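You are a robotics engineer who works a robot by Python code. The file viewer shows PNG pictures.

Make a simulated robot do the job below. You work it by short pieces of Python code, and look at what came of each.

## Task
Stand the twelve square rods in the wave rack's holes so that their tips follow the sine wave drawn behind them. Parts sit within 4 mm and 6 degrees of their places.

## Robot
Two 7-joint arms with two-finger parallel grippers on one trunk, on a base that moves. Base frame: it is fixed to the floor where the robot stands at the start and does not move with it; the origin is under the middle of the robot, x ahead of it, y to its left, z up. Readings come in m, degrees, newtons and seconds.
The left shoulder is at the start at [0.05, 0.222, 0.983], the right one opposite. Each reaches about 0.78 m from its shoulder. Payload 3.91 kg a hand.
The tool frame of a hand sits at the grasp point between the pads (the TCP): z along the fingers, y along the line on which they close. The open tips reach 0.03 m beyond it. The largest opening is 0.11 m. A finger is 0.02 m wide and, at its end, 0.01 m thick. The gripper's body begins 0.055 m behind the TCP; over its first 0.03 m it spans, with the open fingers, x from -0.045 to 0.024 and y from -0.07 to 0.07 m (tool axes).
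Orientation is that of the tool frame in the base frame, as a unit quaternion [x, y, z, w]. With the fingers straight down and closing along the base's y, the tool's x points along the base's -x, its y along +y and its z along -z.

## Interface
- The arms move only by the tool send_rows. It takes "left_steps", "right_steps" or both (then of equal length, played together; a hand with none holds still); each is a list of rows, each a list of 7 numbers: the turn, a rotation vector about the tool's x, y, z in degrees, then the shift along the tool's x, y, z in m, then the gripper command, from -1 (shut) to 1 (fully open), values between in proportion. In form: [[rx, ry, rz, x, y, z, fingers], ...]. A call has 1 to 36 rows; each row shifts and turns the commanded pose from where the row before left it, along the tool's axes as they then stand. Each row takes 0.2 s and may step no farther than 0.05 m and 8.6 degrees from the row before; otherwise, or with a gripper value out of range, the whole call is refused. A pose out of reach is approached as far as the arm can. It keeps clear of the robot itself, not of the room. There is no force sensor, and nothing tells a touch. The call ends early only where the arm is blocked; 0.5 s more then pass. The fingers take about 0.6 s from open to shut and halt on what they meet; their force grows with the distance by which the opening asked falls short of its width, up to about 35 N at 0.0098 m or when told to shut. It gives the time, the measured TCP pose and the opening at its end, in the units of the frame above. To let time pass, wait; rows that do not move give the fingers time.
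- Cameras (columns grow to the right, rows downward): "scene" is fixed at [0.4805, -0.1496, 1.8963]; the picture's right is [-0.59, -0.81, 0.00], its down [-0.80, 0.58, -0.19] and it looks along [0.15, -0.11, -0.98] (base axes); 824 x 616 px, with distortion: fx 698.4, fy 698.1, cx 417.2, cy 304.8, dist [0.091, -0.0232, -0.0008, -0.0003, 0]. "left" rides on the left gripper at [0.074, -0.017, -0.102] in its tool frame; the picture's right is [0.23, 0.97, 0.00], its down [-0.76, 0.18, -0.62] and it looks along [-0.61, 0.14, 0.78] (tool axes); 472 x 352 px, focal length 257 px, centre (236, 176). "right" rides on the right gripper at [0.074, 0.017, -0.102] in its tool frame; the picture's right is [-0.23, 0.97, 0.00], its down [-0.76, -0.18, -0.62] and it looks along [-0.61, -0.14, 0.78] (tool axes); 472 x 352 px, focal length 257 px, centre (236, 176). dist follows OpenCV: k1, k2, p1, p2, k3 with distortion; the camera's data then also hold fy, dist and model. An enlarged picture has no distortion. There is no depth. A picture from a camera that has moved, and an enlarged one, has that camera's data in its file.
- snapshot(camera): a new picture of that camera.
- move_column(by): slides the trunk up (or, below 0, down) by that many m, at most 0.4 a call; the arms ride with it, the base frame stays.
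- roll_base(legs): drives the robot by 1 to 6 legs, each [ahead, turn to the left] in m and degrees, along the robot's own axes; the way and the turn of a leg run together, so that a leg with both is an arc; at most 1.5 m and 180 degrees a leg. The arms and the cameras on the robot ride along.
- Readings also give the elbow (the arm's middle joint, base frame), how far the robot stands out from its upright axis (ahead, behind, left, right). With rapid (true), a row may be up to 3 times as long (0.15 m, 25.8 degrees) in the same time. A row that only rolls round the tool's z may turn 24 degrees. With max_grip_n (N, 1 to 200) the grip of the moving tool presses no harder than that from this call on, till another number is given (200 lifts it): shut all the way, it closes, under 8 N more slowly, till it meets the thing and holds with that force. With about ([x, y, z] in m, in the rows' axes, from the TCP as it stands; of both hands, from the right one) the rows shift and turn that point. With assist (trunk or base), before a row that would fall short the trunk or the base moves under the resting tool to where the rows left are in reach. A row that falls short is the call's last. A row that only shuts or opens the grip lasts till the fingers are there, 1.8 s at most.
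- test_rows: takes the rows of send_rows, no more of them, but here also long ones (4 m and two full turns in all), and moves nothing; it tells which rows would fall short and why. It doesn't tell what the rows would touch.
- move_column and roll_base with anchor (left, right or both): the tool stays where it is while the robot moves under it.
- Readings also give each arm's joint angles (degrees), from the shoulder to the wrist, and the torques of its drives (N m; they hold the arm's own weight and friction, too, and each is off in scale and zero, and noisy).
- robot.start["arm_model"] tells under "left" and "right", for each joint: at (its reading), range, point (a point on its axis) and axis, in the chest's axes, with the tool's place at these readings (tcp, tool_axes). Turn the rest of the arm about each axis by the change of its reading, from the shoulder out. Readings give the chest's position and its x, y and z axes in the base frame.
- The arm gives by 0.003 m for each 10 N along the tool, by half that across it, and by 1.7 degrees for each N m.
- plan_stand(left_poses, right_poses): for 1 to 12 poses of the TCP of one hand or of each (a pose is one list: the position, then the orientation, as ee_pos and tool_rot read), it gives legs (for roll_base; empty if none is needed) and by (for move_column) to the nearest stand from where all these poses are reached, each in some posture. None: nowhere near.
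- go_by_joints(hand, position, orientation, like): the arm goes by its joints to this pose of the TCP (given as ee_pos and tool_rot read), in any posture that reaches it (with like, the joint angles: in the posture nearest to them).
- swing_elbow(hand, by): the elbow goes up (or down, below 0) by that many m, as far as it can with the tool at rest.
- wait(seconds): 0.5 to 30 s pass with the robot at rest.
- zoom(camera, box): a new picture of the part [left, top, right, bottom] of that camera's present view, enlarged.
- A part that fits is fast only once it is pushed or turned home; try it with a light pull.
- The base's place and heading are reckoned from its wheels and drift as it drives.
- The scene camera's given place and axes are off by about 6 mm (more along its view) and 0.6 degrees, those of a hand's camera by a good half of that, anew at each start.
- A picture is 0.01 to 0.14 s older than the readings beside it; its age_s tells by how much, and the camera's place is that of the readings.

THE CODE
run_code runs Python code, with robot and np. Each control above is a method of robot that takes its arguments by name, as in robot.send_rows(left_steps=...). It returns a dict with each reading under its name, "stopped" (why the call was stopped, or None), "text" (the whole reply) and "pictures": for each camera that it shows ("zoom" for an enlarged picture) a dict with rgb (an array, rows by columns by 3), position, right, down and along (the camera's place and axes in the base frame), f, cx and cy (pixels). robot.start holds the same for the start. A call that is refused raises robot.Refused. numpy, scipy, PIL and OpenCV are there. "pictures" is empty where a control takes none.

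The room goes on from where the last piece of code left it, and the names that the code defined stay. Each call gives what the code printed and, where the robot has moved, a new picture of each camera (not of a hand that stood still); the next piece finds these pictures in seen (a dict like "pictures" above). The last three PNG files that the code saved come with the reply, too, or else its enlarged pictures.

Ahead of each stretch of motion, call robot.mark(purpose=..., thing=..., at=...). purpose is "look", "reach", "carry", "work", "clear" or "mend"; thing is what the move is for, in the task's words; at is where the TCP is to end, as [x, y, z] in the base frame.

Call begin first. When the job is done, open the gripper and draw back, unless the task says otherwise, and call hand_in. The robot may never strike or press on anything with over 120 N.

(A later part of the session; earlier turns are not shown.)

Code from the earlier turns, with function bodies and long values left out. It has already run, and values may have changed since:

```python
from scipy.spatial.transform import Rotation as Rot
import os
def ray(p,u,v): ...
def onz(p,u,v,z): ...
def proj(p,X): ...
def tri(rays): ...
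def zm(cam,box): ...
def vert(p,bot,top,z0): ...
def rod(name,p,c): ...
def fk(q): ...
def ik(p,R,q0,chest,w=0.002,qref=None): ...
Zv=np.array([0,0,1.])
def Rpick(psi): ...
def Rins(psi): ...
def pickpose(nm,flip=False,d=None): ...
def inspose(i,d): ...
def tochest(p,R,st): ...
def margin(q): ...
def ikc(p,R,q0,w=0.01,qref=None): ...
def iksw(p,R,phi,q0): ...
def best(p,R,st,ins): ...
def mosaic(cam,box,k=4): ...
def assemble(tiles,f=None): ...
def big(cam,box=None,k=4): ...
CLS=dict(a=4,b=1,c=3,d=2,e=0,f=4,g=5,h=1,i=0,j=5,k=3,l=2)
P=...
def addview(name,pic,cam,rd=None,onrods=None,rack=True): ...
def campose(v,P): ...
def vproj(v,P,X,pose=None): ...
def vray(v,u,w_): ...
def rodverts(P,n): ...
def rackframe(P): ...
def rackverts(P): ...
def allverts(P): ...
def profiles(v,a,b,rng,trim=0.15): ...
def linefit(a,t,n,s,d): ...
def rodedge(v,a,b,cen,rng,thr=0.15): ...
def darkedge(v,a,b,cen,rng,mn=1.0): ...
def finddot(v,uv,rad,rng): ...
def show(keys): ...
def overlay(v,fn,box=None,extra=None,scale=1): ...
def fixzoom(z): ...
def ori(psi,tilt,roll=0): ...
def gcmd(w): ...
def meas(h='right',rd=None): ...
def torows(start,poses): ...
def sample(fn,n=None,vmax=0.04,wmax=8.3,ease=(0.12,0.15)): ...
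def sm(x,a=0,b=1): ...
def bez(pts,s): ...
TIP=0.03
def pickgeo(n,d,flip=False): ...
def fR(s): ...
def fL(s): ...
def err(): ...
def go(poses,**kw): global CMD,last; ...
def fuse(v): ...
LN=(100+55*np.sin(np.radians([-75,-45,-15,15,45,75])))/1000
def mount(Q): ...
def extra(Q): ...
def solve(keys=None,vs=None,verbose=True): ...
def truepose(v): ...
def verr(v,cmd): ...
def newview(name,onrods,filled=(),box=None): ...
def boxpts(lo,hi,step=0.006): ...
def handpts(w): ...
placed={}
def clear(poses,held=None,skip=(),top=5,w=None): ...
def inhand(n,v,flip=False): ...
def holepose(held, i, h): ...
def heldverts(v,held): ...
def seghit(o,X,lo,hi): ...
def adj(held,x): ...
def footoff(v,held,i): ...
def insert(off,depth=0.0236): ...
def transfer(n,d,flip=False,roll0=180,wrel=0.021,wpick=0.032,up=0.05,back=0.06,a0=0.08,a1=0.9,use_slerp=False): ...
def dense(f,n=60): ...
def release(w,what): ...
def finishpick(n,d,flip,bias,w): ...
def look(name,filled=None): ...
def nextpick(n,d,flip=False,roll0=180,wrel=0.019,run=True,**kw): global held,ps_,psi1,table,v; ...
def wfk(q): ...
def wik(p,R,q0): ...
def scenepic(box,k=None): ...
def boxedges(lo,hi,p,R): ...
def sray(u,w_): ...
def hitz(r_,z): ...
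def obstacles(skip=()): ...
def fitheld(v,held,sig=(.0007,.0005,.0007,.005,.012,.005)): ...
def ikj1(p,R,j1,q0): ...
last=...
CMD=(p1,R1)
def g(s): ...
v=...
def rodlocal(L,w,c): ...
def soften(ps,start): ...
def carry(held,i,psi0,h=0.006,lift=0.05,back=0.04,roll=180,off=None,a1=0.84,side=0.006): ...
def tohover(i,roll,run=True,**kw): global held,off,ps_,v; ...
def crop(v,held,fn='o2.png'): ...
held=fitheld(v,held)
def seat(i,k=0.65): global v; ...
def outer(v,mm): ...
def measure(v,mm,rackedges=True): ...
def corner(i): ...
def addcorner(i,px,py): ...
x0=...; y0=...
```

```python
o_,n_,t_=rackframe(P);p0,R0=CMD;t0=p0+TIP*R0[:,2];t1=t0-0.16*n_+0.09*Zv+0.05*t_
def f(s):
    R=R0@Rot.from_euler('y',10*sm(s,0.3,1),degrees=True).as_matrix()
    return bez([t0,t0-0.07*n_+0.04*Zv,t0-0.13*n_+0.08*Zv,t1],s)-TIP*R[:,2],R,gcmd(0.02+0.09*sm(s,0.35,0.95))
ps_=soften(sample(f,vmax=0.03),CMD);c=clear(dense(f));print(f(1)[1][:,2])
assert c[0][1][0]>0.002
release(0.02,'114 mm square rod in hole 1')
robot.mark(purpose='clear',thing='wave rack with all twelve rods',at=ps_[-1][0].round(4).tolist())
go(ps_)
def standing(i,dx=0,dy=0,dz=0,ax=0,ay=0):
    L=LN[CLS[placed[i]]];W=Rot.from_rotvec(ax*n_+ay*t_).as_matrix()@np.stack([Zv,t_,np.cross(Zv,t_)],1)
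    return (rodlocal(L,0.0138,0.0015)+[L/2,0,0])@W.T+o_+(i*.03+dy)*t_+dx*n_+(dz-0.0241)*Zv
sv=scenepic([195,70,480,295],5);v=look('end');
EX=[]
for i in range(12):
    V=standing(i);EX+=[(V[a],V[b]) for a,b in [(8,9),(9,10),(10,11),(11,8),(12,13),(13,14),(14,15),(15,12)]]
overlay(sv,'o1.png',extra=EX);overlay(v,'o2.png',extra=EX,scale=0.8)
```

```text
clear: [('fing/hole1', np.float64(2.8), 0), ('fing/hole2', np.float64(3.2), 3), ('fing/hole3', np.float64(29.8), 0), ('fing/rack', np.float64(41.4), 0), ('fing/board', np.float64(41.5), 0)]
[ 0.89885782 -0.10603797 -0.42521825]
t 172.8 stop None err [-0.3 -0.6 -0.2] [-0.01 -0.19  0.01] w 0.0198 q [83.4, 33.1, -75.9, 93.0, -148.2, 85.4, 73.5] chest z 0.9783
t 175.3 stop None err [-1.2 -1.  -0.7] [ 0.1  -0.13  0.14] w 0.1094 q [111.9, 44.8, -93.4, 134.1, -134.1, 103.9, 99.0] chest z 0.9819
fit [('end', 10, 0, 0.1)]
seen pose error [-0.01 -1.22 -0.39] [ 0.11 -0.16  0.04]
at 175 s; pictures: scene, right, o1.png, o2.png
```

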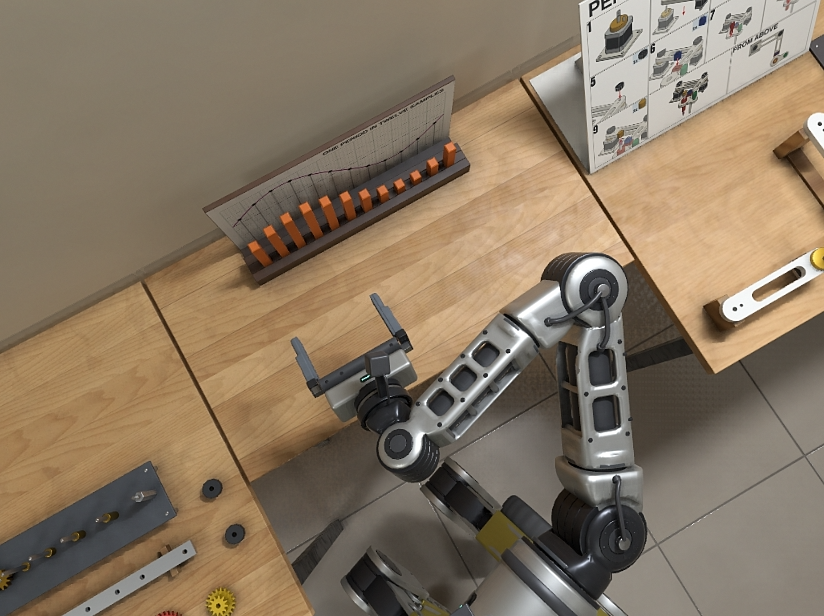

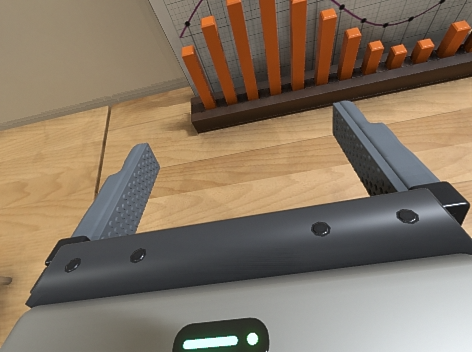

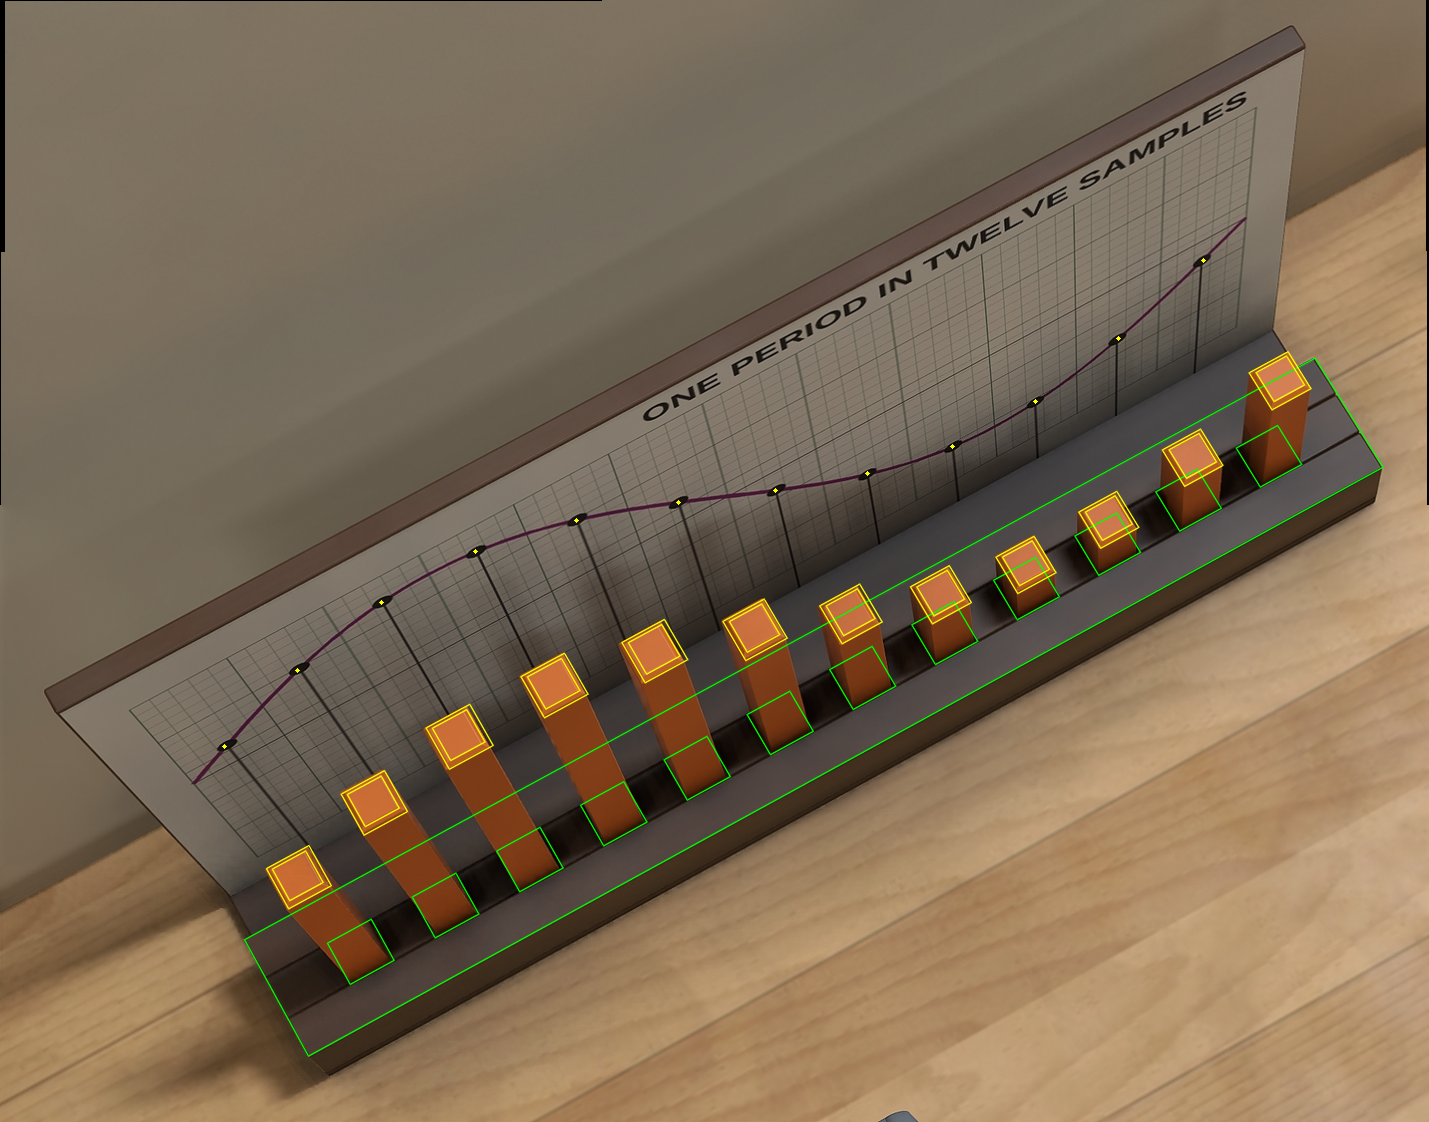

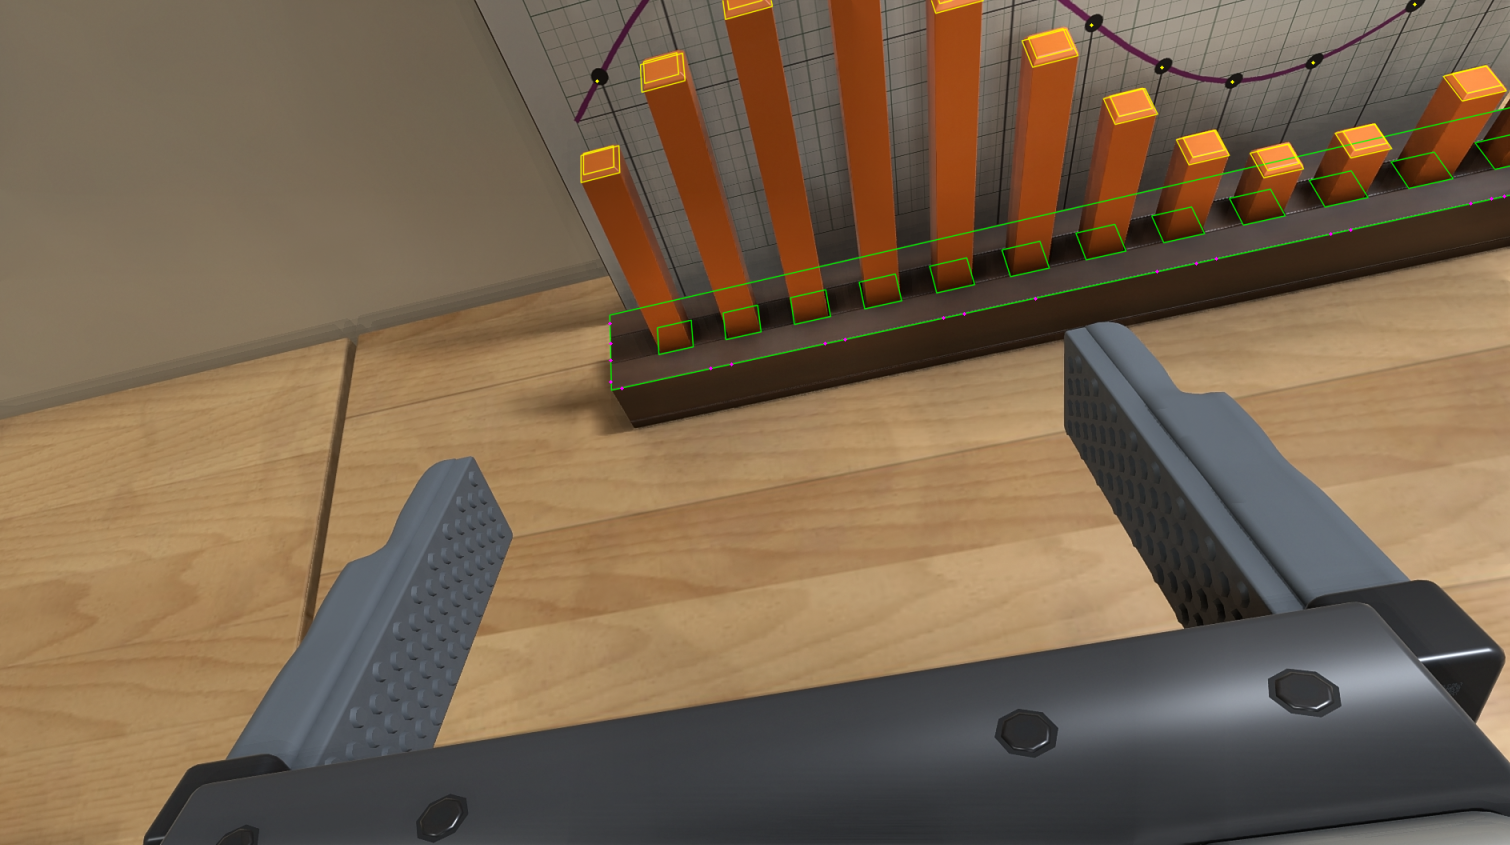

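Request:
hand_in()

```text
Handed in.
```

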